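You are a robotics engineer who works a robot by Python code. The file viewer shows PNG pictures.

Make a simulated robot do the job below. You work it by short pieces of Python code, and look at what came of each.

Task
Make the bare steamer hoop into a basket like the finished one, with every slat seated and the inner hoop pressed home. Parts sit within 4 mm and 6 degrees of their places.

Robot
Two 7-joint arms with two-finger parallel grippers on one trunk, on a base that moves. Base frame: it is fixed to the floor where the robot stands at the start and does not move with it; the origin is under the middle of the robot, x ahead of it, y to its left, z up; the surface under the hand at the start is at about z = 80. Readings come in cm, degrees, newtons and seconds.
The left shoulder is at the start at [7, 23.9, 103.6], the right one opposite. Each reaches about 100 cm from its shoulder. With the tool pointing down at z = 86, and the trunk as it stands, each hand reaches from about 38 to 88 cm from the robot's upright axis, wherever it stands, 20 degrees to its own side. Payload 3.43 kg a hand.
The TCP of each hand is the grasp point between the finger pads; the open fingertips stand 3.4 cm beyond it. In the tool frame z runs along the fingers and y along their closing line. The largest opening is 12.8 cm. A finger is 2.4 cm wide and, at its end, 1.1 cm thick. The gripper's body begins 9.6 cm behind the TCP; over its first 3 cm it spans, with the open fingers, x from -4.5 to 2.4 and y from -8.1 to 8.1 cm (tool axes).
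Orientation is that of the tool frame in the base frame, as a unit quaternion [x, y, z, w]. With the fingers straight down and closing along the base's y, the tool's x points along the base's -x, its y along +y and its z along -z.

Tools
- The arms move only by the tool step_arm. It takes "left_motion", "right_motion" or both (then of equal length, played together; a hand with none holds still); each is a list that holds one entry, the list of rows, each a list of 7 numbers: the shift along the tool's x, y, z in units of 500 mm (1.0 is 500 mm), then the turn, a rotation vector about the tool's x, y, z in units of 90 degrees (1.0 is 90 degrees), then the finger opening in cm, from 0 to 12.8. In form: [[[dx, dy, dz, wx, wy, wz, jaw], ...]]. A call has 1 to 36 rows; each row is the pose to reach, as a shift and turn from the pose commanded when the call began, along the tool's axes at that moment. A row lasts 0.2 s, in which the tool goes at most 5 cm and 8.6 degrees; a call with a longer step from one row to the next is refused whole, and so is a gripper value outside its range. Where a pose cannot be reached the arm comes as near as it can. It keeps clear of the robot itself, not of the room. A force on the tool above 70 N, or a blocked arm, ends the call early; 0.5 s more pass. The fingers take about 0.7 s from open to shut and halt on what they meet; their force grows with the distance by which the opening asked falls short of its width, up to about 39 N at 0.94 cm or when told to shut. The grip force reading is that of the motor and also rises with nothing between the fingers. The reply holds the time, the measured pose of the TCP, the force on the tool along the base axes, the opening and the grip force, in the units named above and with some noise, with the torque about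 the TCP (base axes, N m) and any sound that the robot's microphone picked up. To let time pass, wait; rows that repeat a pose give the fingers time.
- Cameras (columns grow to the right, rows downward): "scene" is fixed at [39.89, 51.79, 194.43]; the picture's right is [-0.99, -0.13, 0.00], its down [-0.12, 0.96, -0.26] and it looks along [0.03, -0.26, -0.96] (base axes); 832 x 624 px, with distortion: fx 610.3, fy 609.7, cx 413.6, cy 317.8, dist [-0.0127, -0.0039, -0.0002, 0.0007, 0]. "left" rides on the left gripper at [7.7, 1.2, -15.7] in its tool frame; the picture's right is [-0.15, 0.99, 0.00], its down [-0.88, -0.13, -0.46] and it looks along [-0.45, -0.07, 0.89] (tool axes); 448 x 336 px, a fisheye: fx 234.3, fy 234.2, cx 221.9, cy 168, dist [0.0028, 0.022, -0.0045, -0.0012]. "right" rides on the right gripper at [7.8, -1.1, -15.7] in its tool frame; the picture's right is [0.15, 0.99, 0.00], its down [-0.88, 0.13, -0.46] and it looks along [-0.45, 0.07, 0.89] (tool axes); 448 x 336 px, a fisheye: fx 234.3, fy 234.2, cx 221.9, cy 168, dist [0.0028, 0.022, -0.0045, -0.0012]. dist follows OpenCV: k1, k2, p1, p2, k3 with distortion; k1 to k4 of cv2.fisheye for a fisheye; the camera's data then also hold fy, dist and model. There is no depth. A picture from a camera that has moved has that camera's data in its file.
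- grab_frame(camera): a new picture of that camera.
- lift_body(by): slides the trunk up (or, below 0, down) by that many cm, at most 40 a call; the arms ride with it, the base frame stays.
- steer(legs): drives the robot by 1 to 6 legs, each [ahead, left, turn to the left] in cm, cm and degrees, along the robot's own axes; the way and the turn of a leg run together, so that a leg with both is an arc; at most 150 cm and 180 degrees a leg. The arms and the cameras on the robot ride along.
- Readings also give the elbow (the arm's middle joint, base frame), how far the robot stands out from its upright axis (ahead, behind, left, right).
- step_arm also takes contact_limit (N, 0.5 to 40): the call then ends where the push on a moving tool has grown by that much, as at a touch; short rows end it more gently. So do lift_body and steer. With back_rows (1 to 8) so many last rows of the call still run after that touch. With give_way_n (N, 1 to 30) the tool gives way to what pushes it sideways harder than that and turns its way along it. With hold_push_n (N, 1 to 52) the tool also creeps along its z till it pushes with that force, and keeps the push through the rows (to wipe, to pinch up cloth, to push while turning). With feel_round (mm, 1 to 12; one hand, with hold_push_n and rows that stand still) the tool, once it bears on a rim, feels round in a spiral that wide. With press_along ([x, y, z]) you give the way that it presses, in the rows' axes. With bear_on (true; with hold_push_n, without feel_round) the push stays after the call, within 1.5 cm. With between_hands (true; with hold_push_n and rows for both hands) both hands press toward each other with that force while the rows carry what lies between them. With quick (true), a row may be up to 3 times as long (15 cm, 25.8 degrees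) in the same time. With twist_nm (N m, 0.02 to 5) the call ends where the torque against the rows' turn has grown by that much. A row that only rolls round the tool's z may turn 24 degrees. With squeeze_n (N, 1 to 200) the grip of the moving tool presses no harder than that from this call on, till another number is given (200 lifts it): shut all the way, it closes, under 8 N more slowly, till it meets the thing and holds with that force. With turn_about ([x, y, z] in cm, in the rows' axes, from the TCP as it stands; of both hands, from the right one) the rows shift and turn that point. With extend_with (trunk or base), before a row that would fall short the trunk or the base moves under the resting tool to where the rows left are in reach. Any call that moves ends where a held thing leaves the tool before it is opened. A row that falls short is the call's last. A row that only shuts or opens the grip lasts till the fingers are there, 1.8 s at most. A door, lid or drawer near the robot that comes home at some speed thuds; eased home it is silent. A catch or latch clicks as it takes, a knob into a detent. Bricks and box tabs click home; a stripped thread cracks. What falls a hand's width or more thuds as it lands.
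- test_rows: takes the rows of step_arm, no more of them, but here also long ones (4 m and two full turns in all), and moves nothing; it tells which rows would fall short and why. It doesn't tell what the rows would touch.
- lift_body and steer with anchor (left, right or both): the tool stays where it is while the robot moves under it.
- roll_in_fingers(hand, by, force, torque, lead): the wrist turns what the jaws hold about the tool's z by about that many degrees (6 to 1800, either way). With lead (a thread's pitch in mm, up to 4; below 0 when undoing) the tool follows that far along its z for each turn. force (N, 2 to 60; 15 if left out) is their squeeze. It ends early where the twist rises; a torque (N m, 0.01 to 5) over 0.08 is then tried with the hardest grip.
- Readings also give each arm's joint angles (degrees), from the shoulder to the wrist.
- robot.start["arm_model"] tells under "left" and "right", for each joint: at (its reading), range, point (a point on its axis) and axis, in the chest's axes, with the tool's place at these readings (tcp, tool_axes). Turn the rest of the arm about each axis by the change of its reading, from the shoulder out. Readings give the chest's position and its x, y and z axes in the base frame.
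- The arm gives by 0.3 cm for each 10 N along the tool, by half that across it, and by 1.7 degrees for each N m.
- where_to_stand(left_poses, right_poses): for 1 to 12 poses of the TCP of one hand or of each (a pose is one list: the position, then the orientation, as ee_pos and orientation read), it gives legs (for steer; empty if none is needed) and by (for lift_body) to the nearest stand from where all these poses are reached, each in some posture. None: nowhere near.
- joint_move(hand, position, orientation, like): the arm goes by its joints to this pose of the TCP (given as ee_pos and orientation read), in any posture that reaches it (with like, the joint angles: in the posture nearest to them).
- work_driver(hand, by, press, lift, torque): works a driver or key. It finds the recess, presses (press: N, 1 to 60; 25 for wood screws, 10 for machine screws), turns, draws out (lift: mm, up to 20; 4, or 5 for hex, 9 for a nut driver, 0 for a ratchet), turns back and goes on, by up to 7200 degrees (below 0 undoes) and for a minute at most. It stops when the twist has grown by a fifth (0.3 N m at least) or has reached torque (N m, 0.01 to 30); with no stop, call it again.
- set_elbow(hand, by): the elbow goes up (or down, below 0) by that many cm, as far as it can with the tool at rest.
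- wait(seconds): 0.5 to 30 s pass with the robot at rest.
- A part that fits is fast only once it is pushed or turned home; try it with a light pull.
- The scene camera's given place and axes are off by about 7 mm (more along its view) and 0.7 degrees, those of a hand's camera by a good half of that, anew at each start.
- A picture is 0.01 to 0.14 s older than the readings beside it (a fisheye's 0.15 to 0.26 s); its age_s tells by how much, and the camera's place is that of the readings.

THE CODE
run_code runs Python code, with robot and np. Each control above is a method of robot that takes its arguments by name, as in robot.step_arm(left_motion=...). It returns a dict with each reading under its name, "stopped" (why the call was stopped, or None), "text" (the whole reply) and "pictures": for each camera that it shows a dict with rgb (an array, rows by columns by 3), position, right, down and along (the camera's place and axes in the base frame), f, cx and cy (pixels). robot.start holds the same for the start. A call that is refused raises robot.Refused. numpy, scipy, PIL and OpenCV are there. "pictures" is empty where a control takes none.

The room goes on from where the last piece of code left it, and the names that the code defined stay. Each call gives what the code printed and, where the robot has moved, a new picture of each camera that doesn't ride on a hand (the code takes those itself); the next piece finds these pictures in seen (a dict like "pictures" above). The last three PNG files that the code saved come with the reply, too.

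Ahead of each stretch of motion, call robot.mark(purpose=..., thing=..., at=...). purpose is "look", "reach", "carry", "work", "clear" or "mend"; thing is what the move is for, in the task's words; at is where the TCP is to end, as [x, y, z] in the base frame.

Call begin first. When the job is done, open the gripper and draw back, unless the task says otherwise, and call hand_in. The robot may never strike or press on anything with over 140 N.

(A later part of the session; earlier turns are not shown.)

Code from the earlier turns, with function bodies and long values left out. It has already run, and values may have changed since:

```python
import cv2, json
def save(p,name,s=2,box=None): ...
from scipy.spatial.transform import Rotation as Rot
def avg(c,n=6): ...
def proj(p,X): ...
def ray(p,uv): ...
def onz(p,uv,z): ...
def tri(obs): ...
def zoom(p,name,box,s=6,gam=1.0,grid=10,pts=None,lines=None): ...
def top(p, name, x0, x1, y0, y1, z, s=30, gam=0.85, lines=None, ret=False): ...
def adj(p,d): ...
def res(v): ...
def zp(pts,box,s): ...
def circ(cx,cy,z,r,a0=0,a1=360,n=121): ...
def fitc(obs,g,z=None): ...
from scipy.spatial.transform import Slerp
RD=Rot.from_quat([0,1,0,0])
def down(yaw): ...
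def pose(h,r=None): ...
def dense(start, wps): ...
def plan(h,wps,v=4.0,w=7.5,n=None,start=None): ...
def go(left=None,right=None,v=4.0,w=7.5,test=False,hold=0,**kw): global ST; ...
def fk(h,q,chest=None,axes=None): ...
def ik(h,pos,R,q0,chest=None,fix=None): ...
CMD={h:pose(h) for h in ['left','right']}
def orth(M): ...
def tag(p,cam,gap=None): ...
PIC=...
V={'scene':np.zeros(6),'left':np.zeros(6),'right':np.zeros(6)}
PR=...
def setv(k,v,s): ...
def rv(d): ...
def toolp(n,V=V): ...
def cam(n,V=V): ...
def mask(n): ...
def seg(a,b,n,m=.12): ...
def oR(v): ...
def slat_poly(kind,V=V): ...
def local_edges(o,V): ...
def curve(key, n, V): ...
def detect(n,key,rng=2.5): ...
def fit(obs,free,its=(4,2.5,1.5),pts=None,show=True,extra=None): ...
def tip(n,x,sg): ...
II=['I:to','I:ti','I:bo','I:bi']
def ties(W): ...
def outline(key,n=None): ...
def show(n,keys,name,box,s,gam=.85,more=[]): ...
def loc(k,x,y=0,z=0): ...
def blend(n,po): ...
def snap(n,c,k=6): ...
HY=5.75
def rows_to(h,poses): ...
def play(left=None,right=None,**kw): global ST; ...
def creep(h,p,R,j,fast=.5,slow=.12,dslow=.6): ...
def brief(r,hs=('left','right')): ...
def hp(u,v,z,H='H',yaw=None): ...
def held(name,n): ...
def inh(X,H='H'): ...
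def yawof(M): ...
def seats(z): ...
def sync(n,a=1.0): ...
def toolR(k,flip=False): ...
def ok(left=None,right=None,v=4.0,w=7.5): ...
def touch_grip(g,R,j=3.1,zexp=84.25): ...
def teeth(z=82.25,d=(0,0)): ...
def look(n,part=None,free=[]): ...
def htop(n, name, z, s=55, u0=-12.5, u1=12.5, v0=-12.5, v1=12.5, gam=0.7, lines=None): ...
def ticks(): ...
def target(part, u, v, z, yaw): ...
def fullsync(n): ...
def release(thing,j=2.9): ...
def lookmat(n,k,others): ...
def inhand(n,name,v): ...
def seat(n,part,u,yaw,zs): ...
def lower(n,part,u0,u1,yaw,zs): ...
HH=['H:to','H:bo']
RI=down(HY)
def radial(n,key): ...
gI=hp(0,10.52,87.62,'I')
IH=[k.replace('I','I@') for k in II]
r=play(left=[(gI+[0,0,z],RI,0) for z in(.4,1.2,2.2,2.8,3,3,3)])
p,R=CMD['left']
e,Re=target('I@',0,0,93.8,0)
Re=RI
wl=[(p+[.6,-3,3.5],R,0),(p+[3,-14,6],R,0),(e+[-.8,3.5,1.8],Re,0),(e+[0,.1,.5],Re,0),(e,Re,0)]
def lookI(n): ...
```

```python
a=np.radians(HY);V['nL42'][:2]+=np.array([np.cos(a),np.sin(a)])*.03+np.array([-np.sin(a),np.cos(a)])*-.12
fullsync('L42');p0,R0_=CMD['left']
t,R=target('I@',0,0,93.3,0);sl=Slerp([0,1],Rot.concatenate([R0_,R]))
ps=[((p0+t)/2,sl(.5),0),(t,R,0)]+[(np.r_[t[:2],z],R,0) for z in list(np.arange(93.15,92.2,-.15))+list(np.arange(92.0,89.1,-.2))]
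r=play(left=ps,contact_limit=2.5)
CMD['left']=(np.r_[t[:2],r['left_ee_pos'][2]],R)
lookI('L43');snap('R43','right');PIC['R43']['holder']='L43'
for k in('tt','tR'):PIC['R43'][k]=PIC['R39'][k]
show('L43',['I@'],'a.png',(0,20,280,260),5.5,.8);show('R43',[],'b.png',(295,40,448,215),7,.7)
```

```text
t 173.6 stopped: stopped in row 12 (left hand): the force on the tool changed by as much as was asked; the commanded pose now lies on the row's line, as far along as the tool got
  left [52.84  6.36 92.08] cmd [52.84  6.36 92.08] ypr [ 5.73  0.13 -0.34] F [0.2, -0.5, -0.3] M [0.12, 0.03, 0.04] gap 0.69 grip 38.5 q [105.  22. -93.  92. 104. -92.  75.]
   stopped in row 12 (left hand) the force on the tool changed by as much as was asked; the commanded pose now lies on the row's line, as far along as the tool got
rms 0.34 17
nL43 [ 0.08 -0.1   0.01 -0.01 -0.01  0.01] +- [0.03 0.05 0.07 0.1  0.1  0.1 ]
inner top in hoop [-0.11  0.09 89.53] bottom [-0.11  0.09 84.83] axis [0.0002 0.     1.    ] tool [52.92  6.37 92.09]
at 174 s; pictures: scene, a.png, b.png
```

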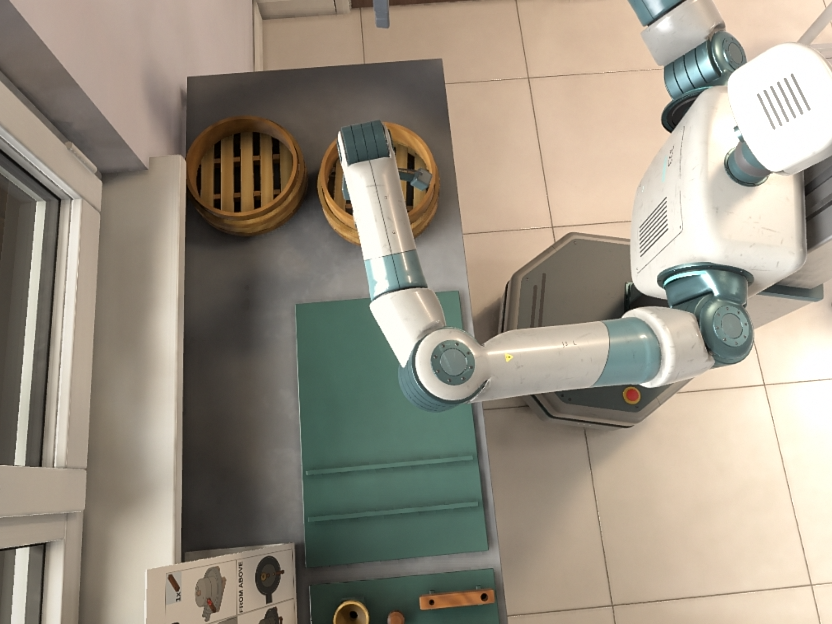

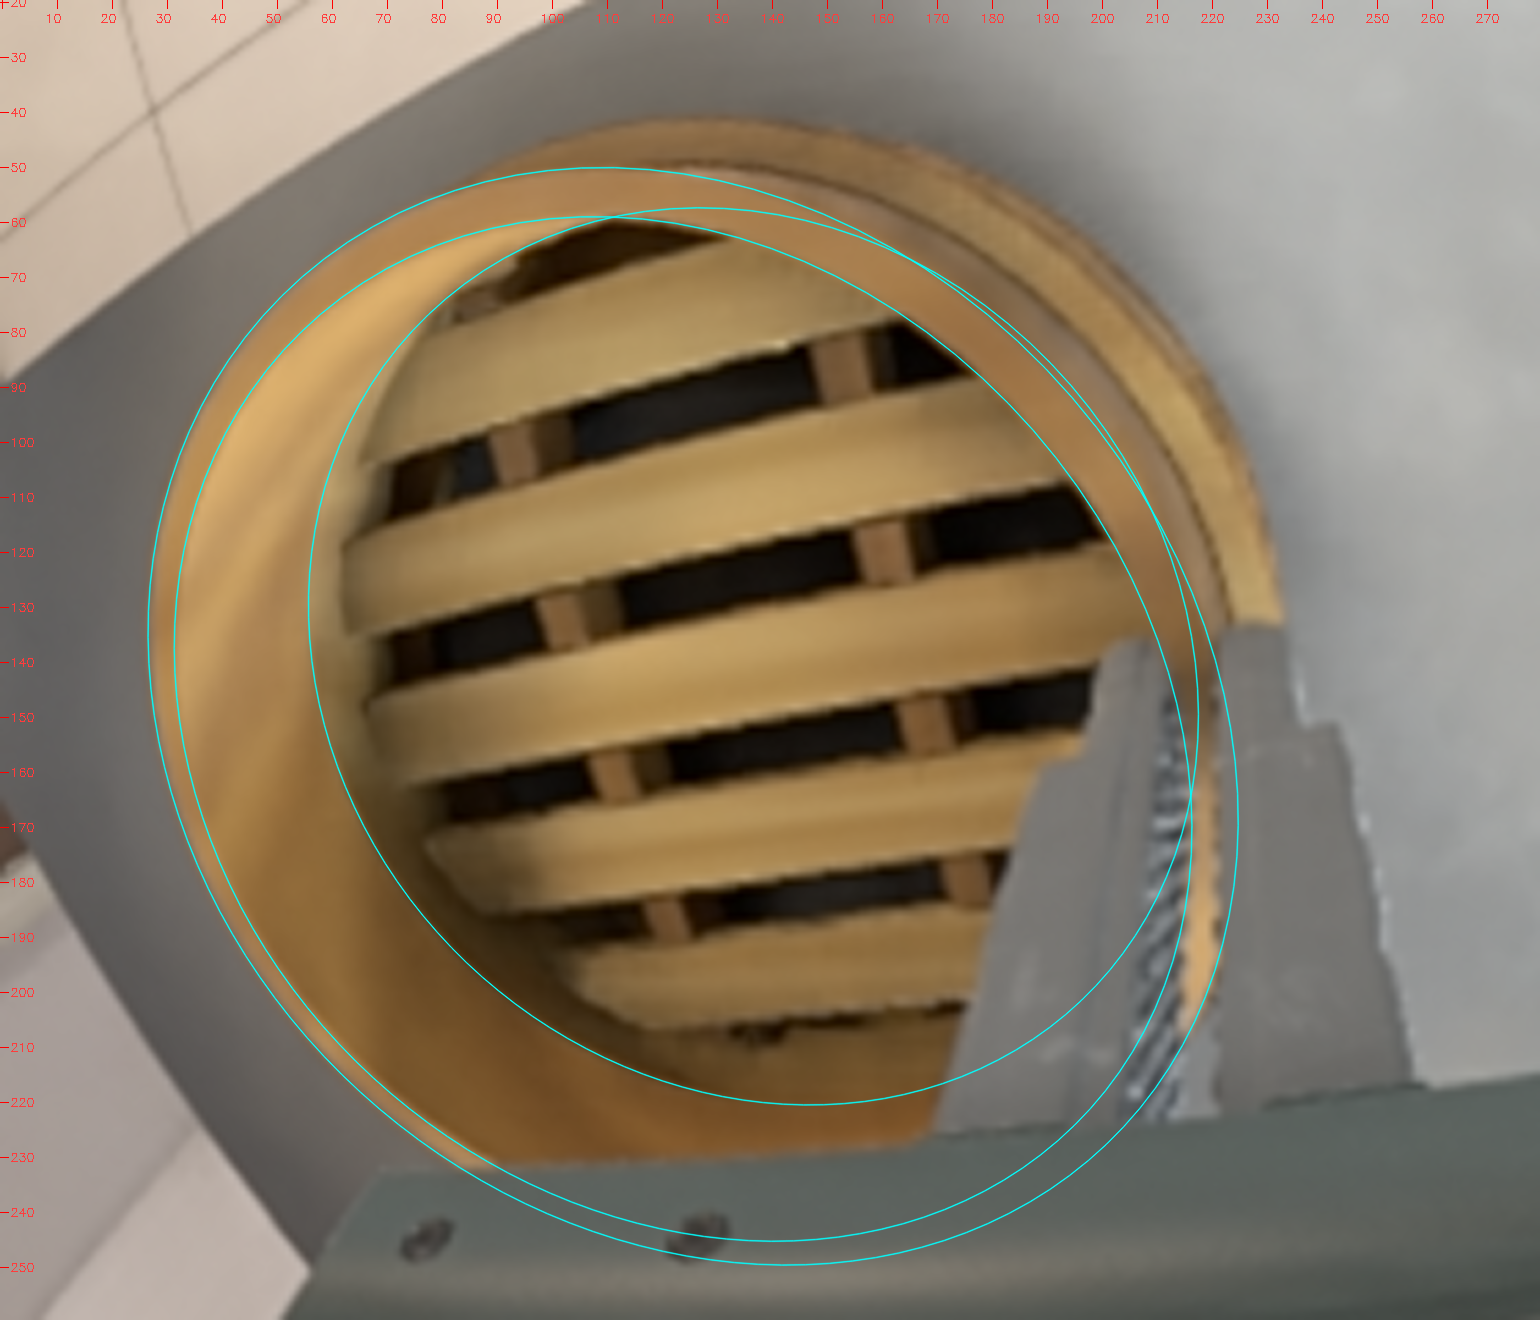

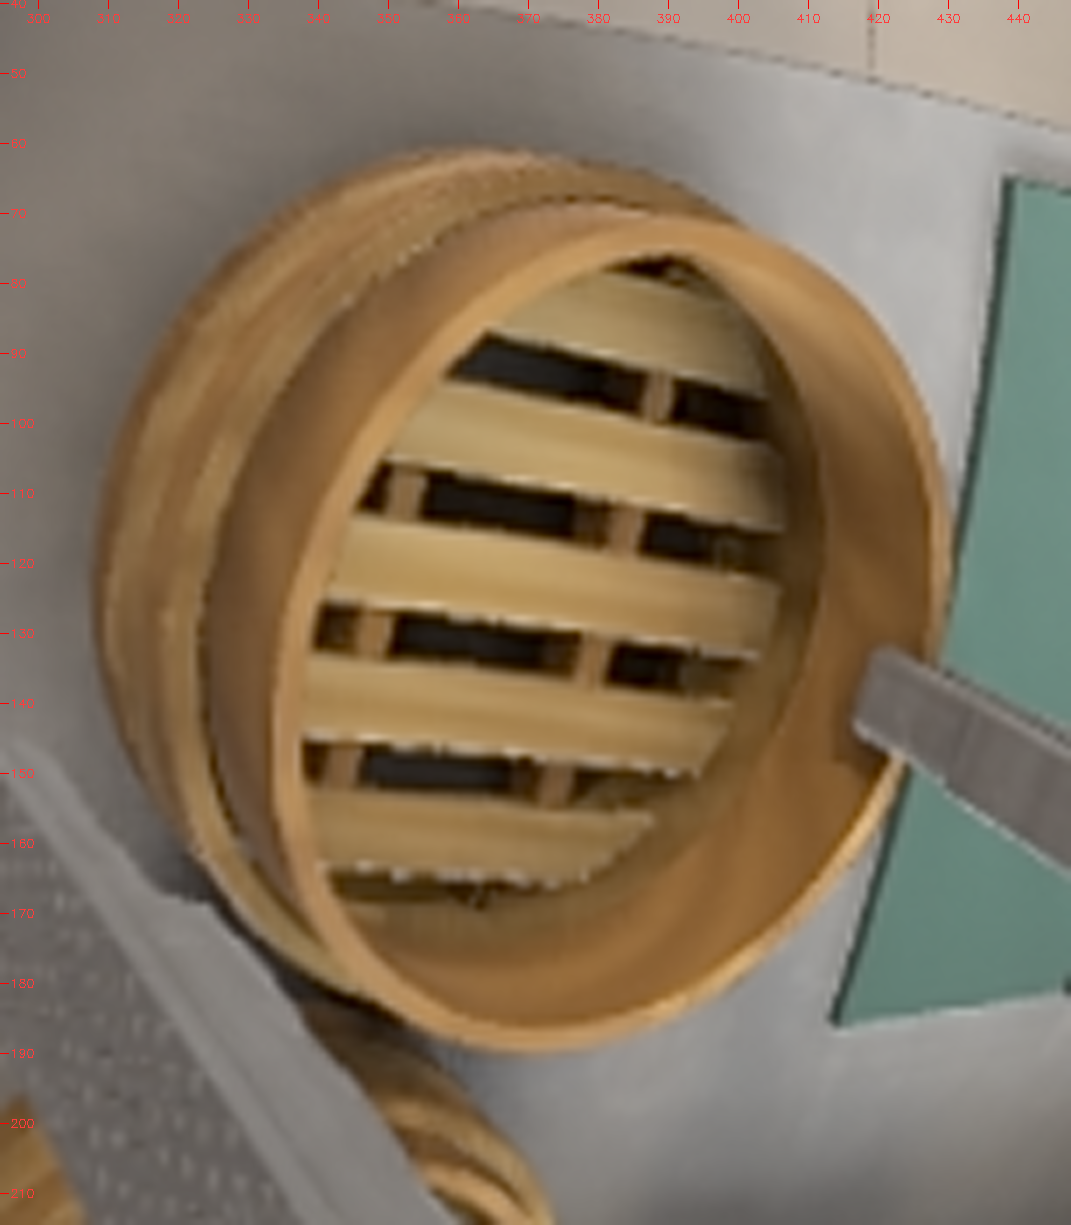

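```python
robot.mark(purpose='work',thing='inner hoop, pressed home',at=[53.0,6.3,89.7])
p,R=CMD['left'];q=p+[.08,-.04,0]
ps=[(np.r_[q[:2],z],R,0) for z in np.arange(p[2]-.1,89.2,-.14)]
r=play(left=ps,contact_limit=7)
CMD['left']=(np.r_[q[:2],r['left_ee_pos'][2]],R)
lookI('L44');snap('R44','right')
for k in('tt','tR'):PIC['R44'][k]=PIC['R39'][k]
show('L44',['I@'],'a.png',(0,20,280,260),5.5,.8);show('R44',[],'b.png',(295,40,448,215),7,.7)
```

```text
t 178.4 stopped: stopped in row 20 (left hand): the force on the tool changed by as much as was asked; the commanded pose now lies on the row's line, as far along as the tool got
  left [53.09  6.5  89.7 ] cmd [53.09  6.5  89.7 ] ypr [ 5.73  0.02 -0.34] F [-0.3, -1.4, -0.9] M [0.14, -0.14, 0.02] gap 0.69 grip 38.7 q [103.  22. -94.  93. 102. -90.  76.]
   heard snap
   stopped in row 20 (left hand) the force on the tool changed by as much as was asked; the commanded pose now lies on the row's line, as far along as the tool got
rms 0.49 18
nL44 [ 0.05 -0.2   0.02 -0.03 -0.    0.  ] +- [0.03 0.05 0.07 0.1  0.1  0.1 ]
inner top in hoop [-0.03  0.03 87.24] bottom [-0.02  0.02 82.54] axis [-0.0021  0.0019  1.    ] tool [53.    6.32 89.78]
at 178 s; pictures: scene, a.png, b.png
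```

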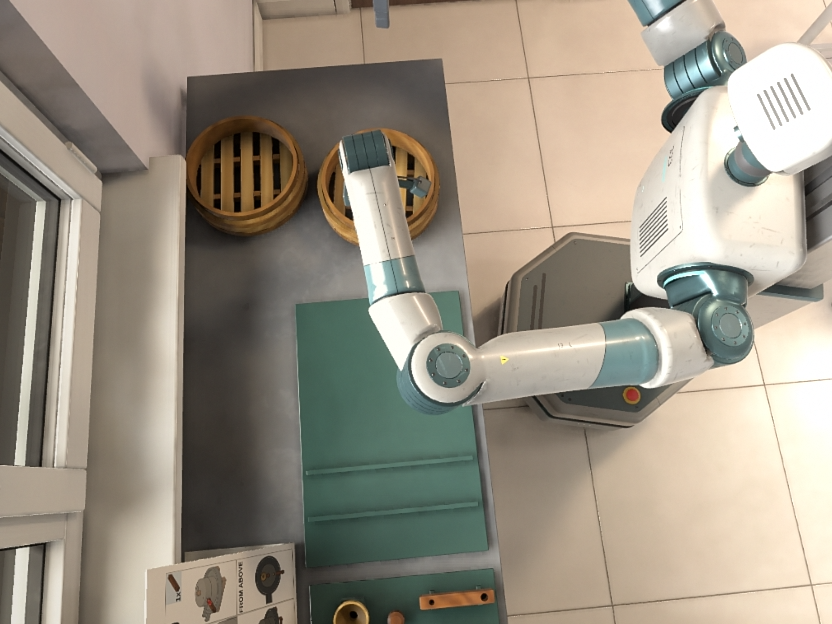

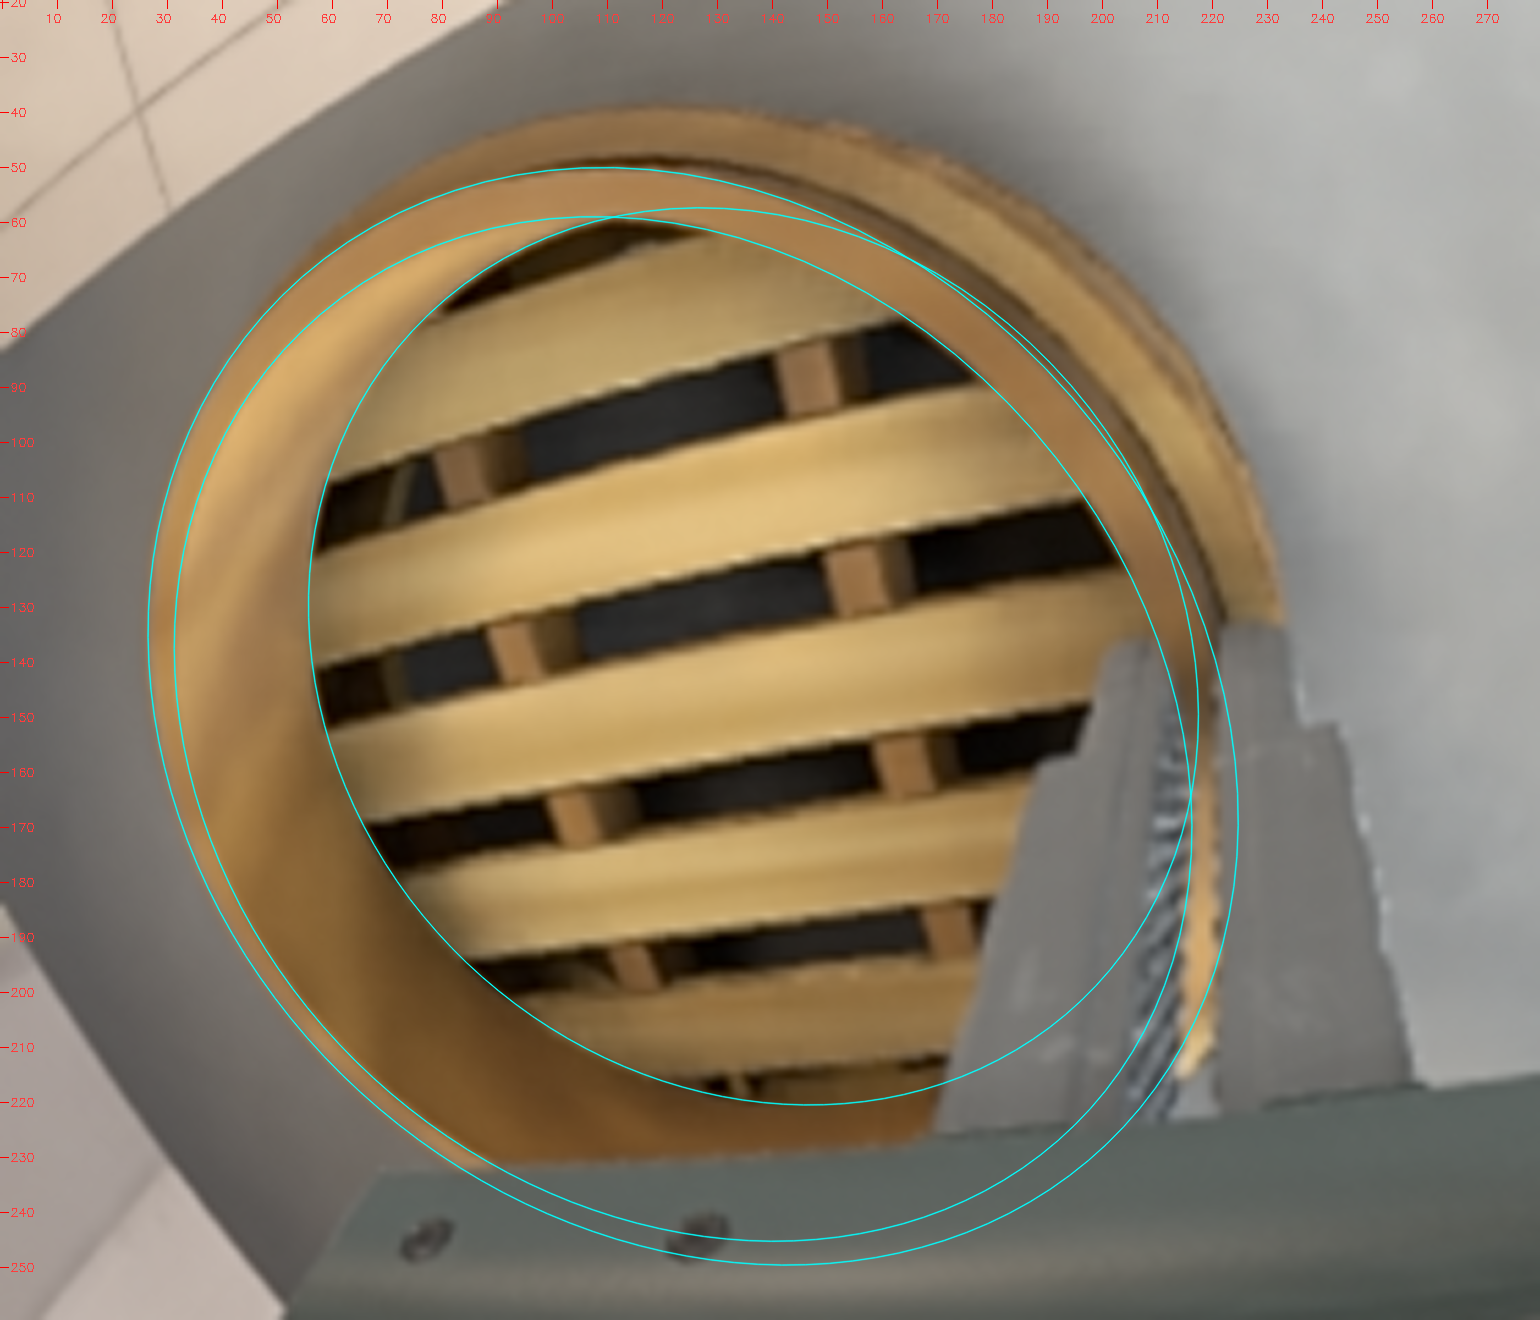

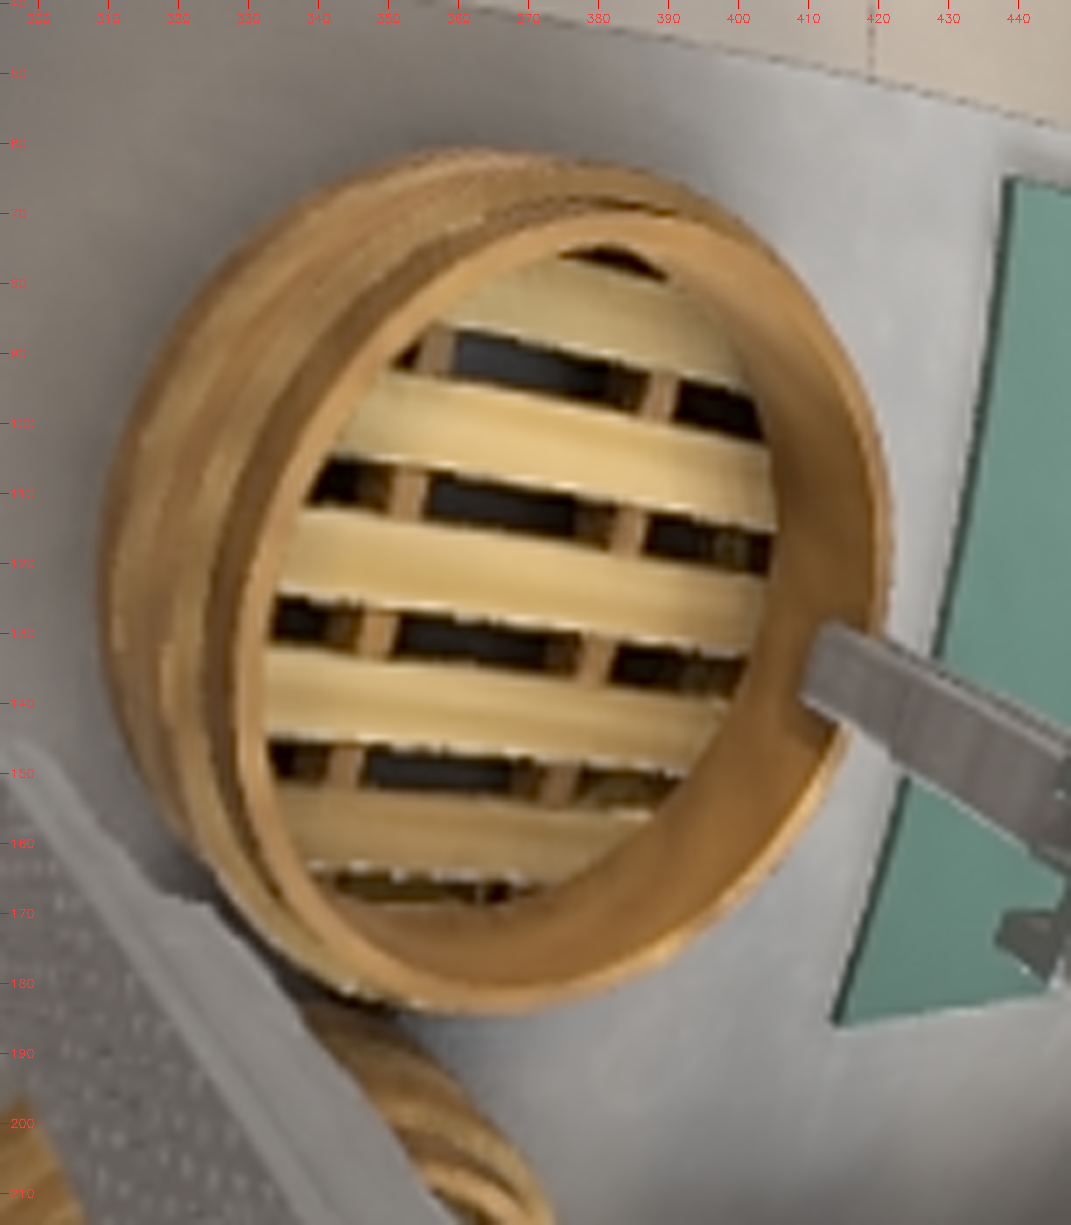

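```python
p,R=CMD['left'];pH=p.copy()
robot.mark(purpose='work',thing='inner hoop, light pull to check the fit',at=list(p+[0,0,.45]))
r=play(left=[(p+[0,0,z],R,0) for z in(.12,.25,.37,.45,.45,.45,.45,.45)],contact_limit=6)
lookI('L45')
zoom(PIC['L44'],'a.png',(20,30,250,240),5,.8);zoom(PIC['L45'],'b.png',(20,30,250,240),5,.8)
g=lambda n,b:cv2.cvtColor(np.asarray(PIC[n]['rgb'],np.float32)[b[1]:b[3],b[0]:b[2]],cv2.COLOR_RGB2GRAY)
for nm,b in [('slats',(70,95,134,190)),('floor',(0,0,90,50))]:
    w=np.eye(2,3,dtype=np.float32);print(nm,cv2.findTransformECC(g('L44',b),g('L45',b),w,cv2.MOTION_TRANSLATION)[1][:,2])
X=hp(0,-4,82.3);print('slat shift if loose',proj(cam('L44'),X-[0,0,.4])-proj(cam('L44'),X))
```

```text
t 180.2 stopped: None
  left [53.04  6.41 89.96] cmd [53.13  6.25 90.15] ypr [5.96 0.22 0.13] F [0.0, -0.8, -4.0] M [0.26, 0.03, 0.0] gap 0.69 grip 38.8 q [104.  22. -94.  92. 103. -91.  76.]
   left_mean force [0.29, 0.04, -4.05]
   right_mean force [-0.04, -0.04, 0.09]
rms 0.5 18
nL45 [ 0.1  -0.19  0.01 -0.03 -0.01  0.01] +- [0.03 0.05 0.07 0.1  0.1  0.1 ]
inner top in hoop [-0.   -0.04 87.45] bottom [-0.01 -0.02 82.75] axis [ 0.0021 -0.0053  1.    ] tool [53.03  6.24 90.07]
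slats [ 0.71913123 -0.5718181 ]
floor [-0.35861224  0.6507243 ]
slat shift if loose [ 1.447886   -1.34925319]
at 180 s; pictures: scene, a.png, b.png
```

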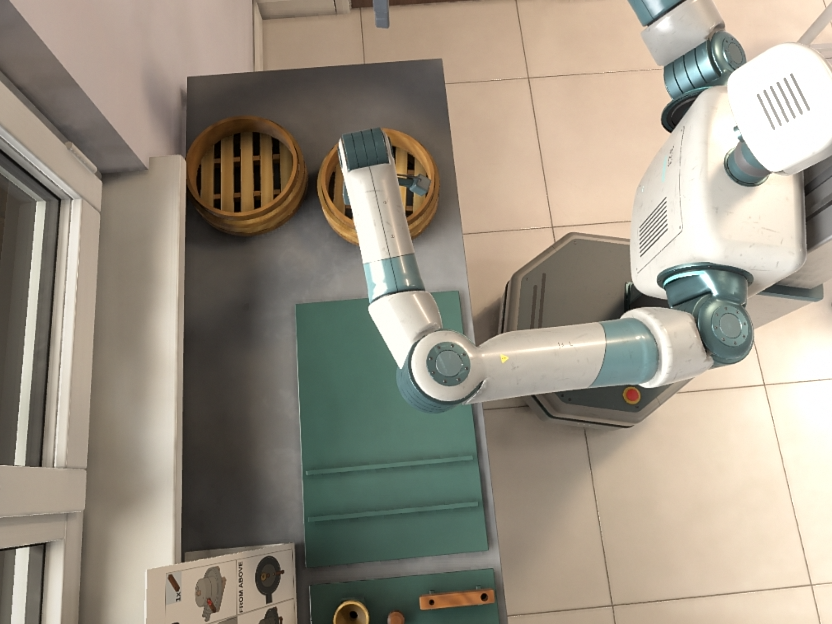

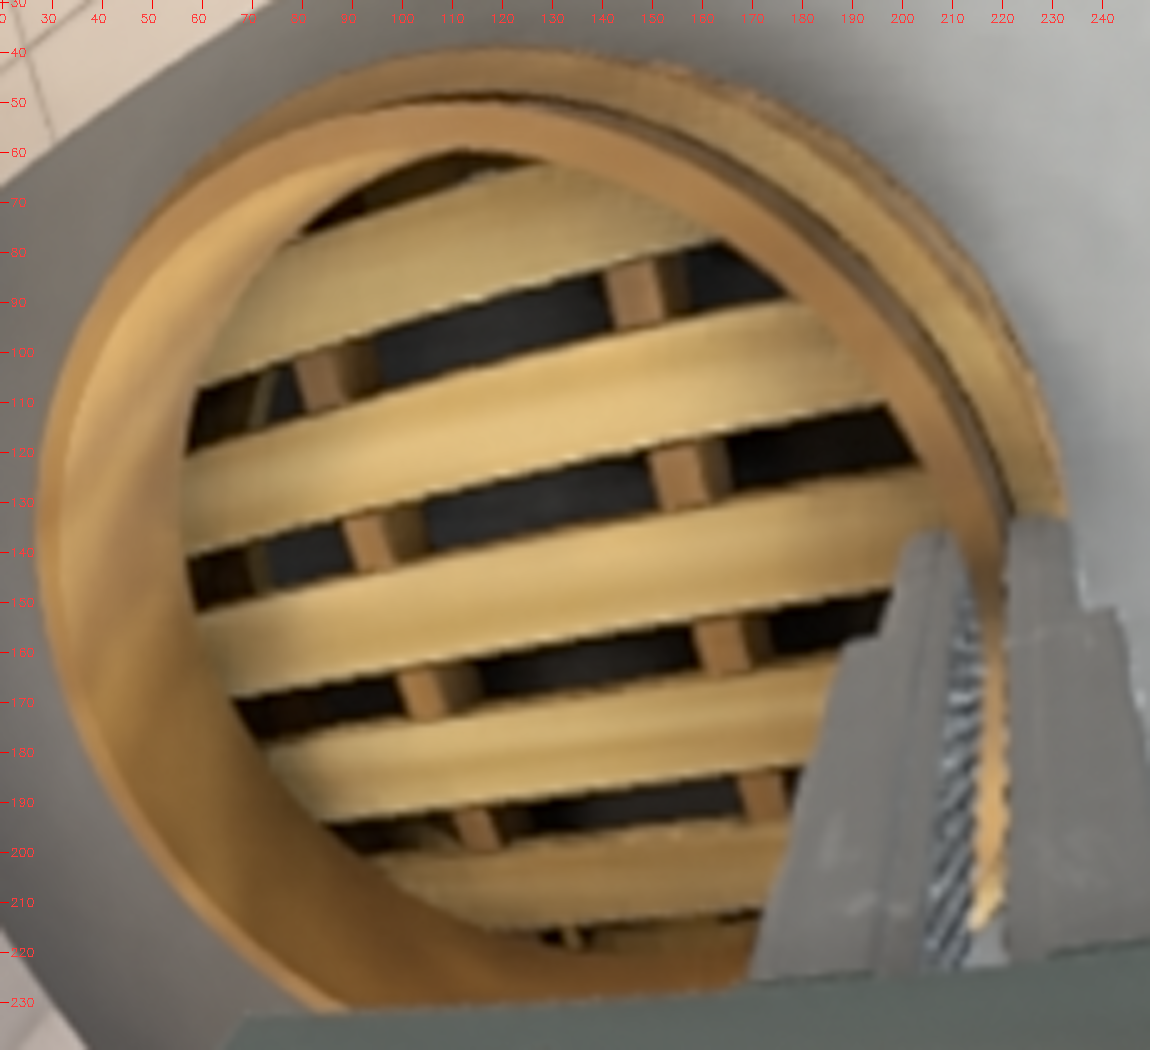

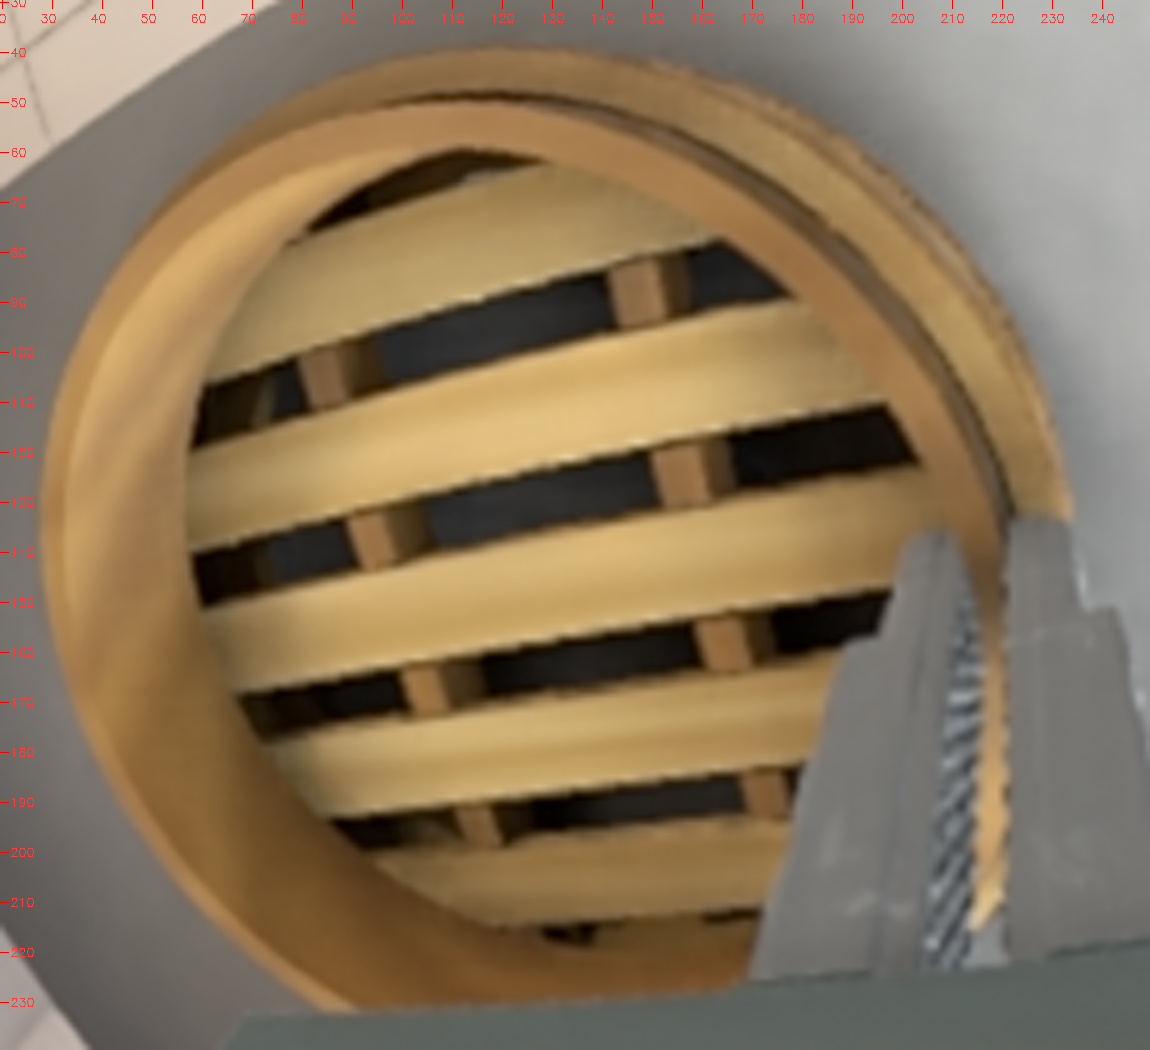

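```python
robot.mark(purpose='work',thing='inner hoop, pressed home',at=list(pH))
R=CMD['left'][1]
r=play(left=[(pH+[0,0,z],R,0) for z in np.arange(.3,-.75,-.12)],contact_limit=15)
CMD['left']=(np.r_[pH[:2],r['left_ee_pos'][2]],R);p=CMD['left'][0]
end=np.array([50,26,103.])
robot.mark(purpose='clear',thing='finished basket',at=list(end))
play(left=[(p,R,3.2),(p,R,3.2),(p+[0,0,1],R,3.2)])
wl=[(p+[0,0,4.5],R,3.2),(p+[-.6,4,9],R,6),(end,R,8)]
if ok(wl): go(left=wl,hold=1)
snap('S46','scene',10);snap('R46','right',8);snap('L46','left',8)
for k in('tt','tR'):PIC['R46'][k]=PIC['R39'][k]
show('S46','','a.png',(180,105,450,260),6,.7);show('R46','','b.png',(295,50,435,200),8,.7);show('L46','','c.png',(0,50,190,240),6,.7)
```

```text
t 182.8 stopped: stopped in row 9 (left hand): the force on the tool changed by as much as was asked; the commanded pose now lies on the row's line, as far along as the tool got
  left [53.06  6.39 89.67] cmd [53.06  6.39 89.67] ypr [ 5.73  0.13 -0.34] F [1.2, 0.0, -1.1] M [-0.01, 0.0, -0.05] gap 0.69 grip 38.8 q [103.  22. -94.  92. 102. -90.  76.]
   stopped in row 9 (left hand) the force on the tool changed by as much as was asked; the commanded pose now lies on the row's line, as far along as the tool got
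t 184.3 stopped: None
  left [52.92  6.5  90.64] cmd [53.13  6.25 90.67] ypr [ 5.73  0.36 -0.33] F [0.4, 0.9, 0.0] M [-0.02, 0.0, -0.01] gap 3.14 grip 0.1 q [104.  22. -93.  92. 103. -91.  75.]
8 every row is in reach
t 186.5 stopped: None
  left [ 50.01  26.35 102.78] cmd [ 50.  26. 103.] ypr [ 5.84  0.13 -0.34] F [0.4, 0.4, 0.3] M [0.0, -0.01, -0.01] gap 7.86 grip 0.1 q [ 117.   44.  -93.   96.  111. -102.   60.]
at 187 s; pictures: scene, a.png, b.png, c.png
```

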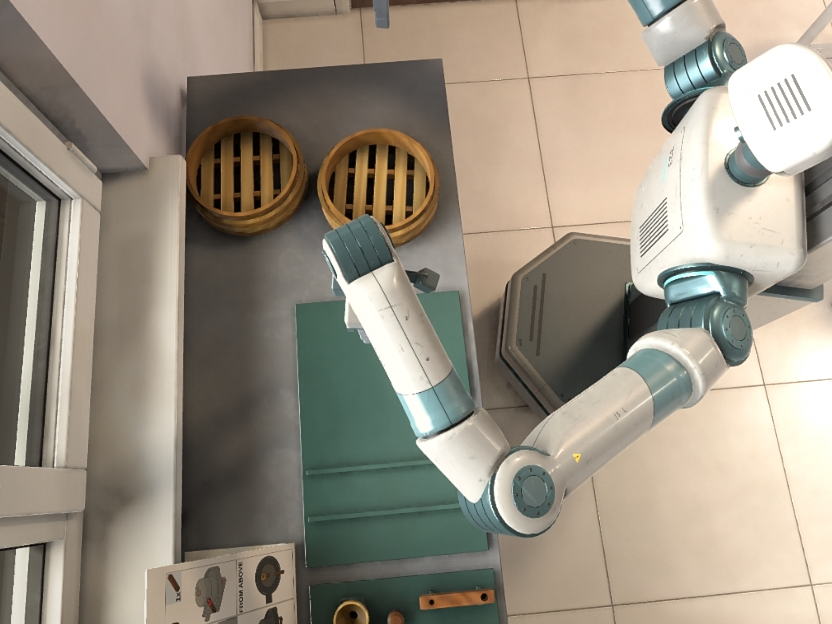

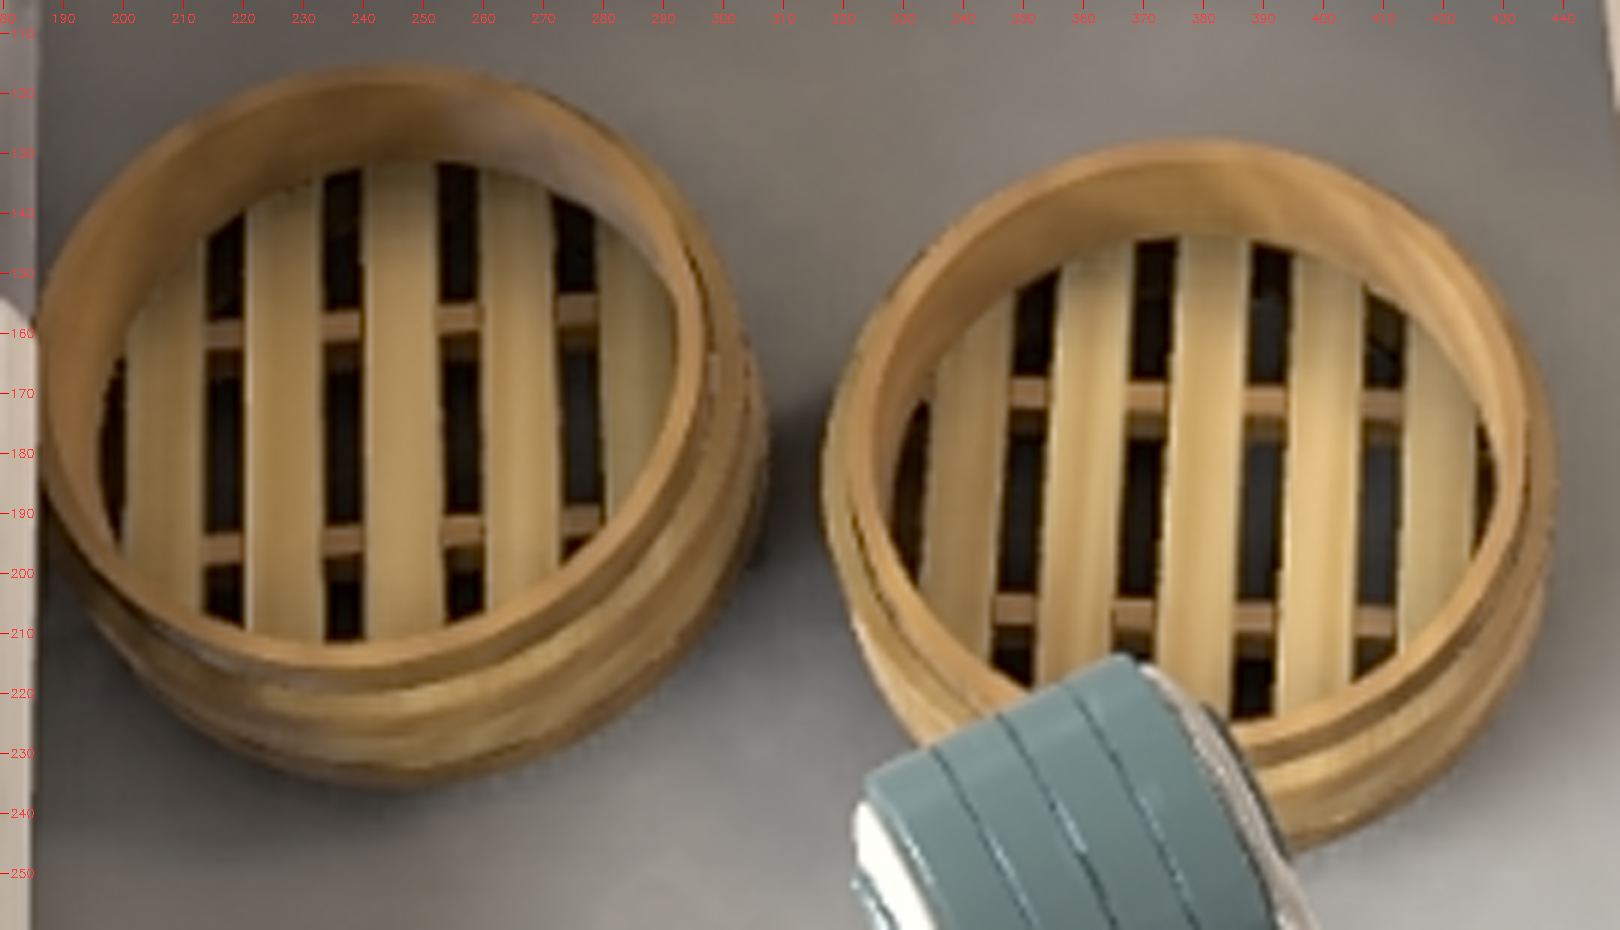

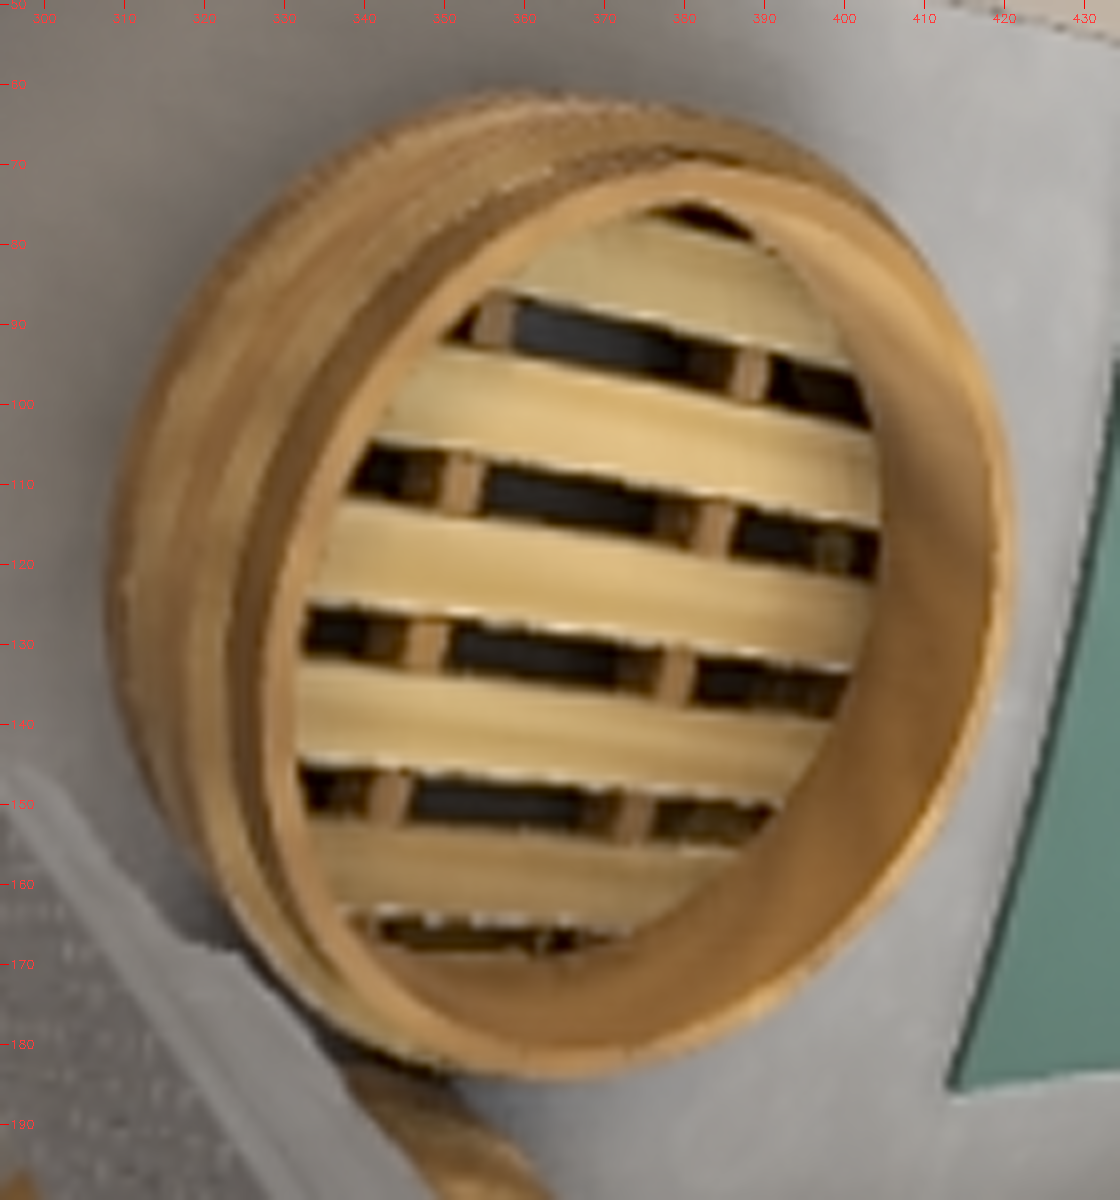

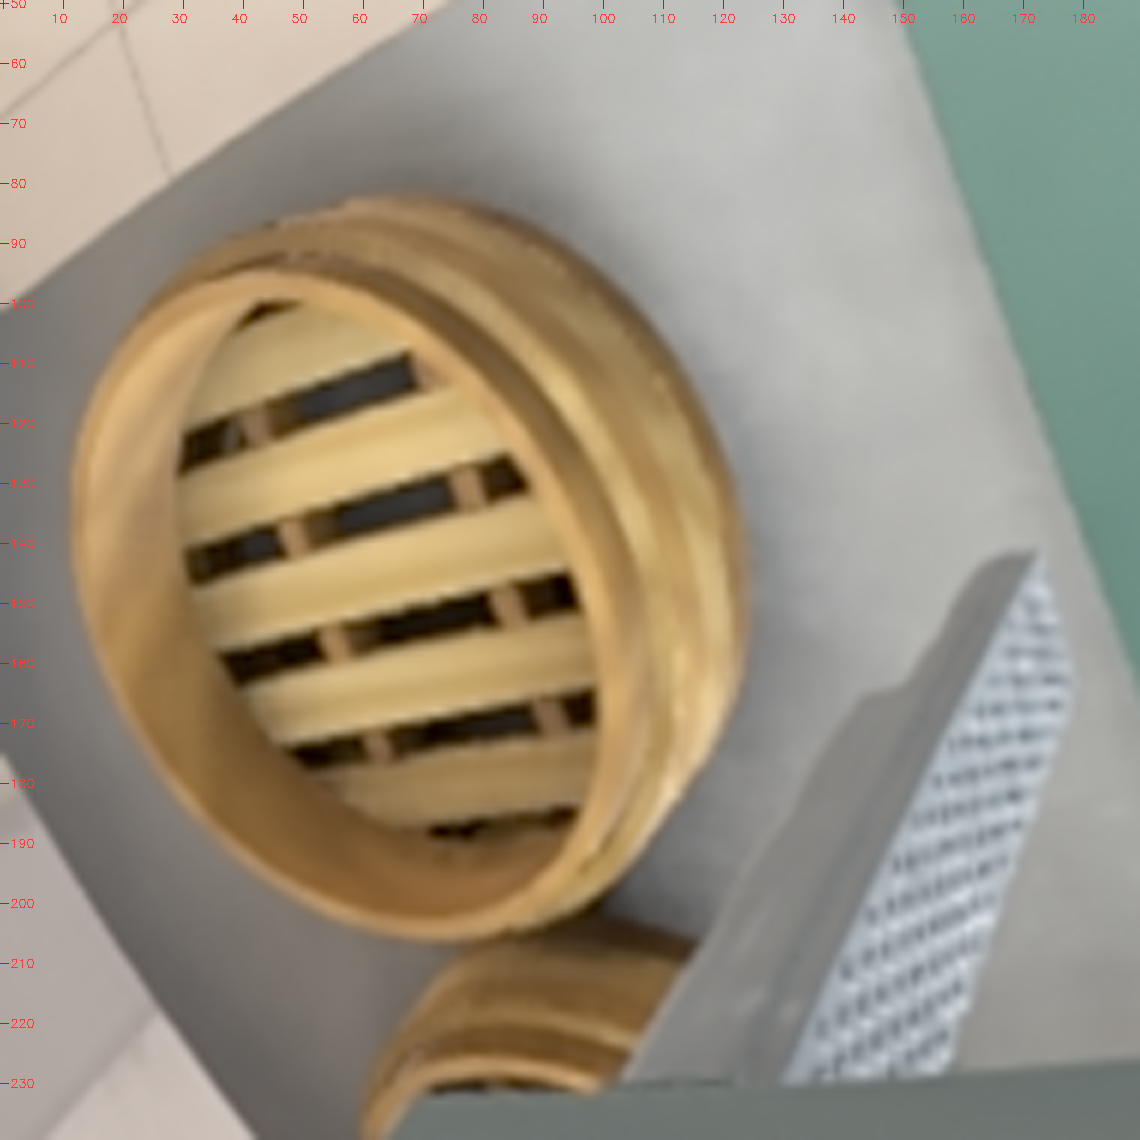

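```python
for n in ['S46','R46','L46','R0','R1']: PIC[n]['hoops']=[];PIC[n]['chan']='r'
PIC['S46']['occ']=[[(318,232),(367,210),(385,222),(402,255),(318,262)]]
setv('I2',[54.27,-4.1,87.15,0,0,0],[1,1,1,.001,3,3]);setv('I3',[81.0,-3.3,87.2,0,0,0],[1,1,1,.001,3,3])
fit({n:['I2:ti','I2:bi'] for n in['S46','R46','L46']},['I2'],its=(2,1.2))
fit({n:['I3:ti','I3:bi'] for n in['S46','R0','R1']},['I3'],its=(2,1.2))
show('S46',['I2','I3'],'a.png',(180,105,450,260),6,.7)
V['H'][:2]=V['I2'][:2]
htop('R46','b.png',82.45,45,lines=[[(k*4+e,-8),(k*4+e,8)] for k in range(-2,3) for e in(-1.2,1.2)])
```

```text
rms 0.41 92
I2 [54.23 -4.12 87.13  0.    0.15 -0.11] +- [0.02 0.02 0.04 0.   0.25 0.2 ]
rms 0.41 86
I3 [81.12 -3.38 87.18  0.   -0.16 -0.18] +- [0.04 0.04 0.09 0.   0.28 0.29]
at 187 s; pictures: a.png, b.png
```

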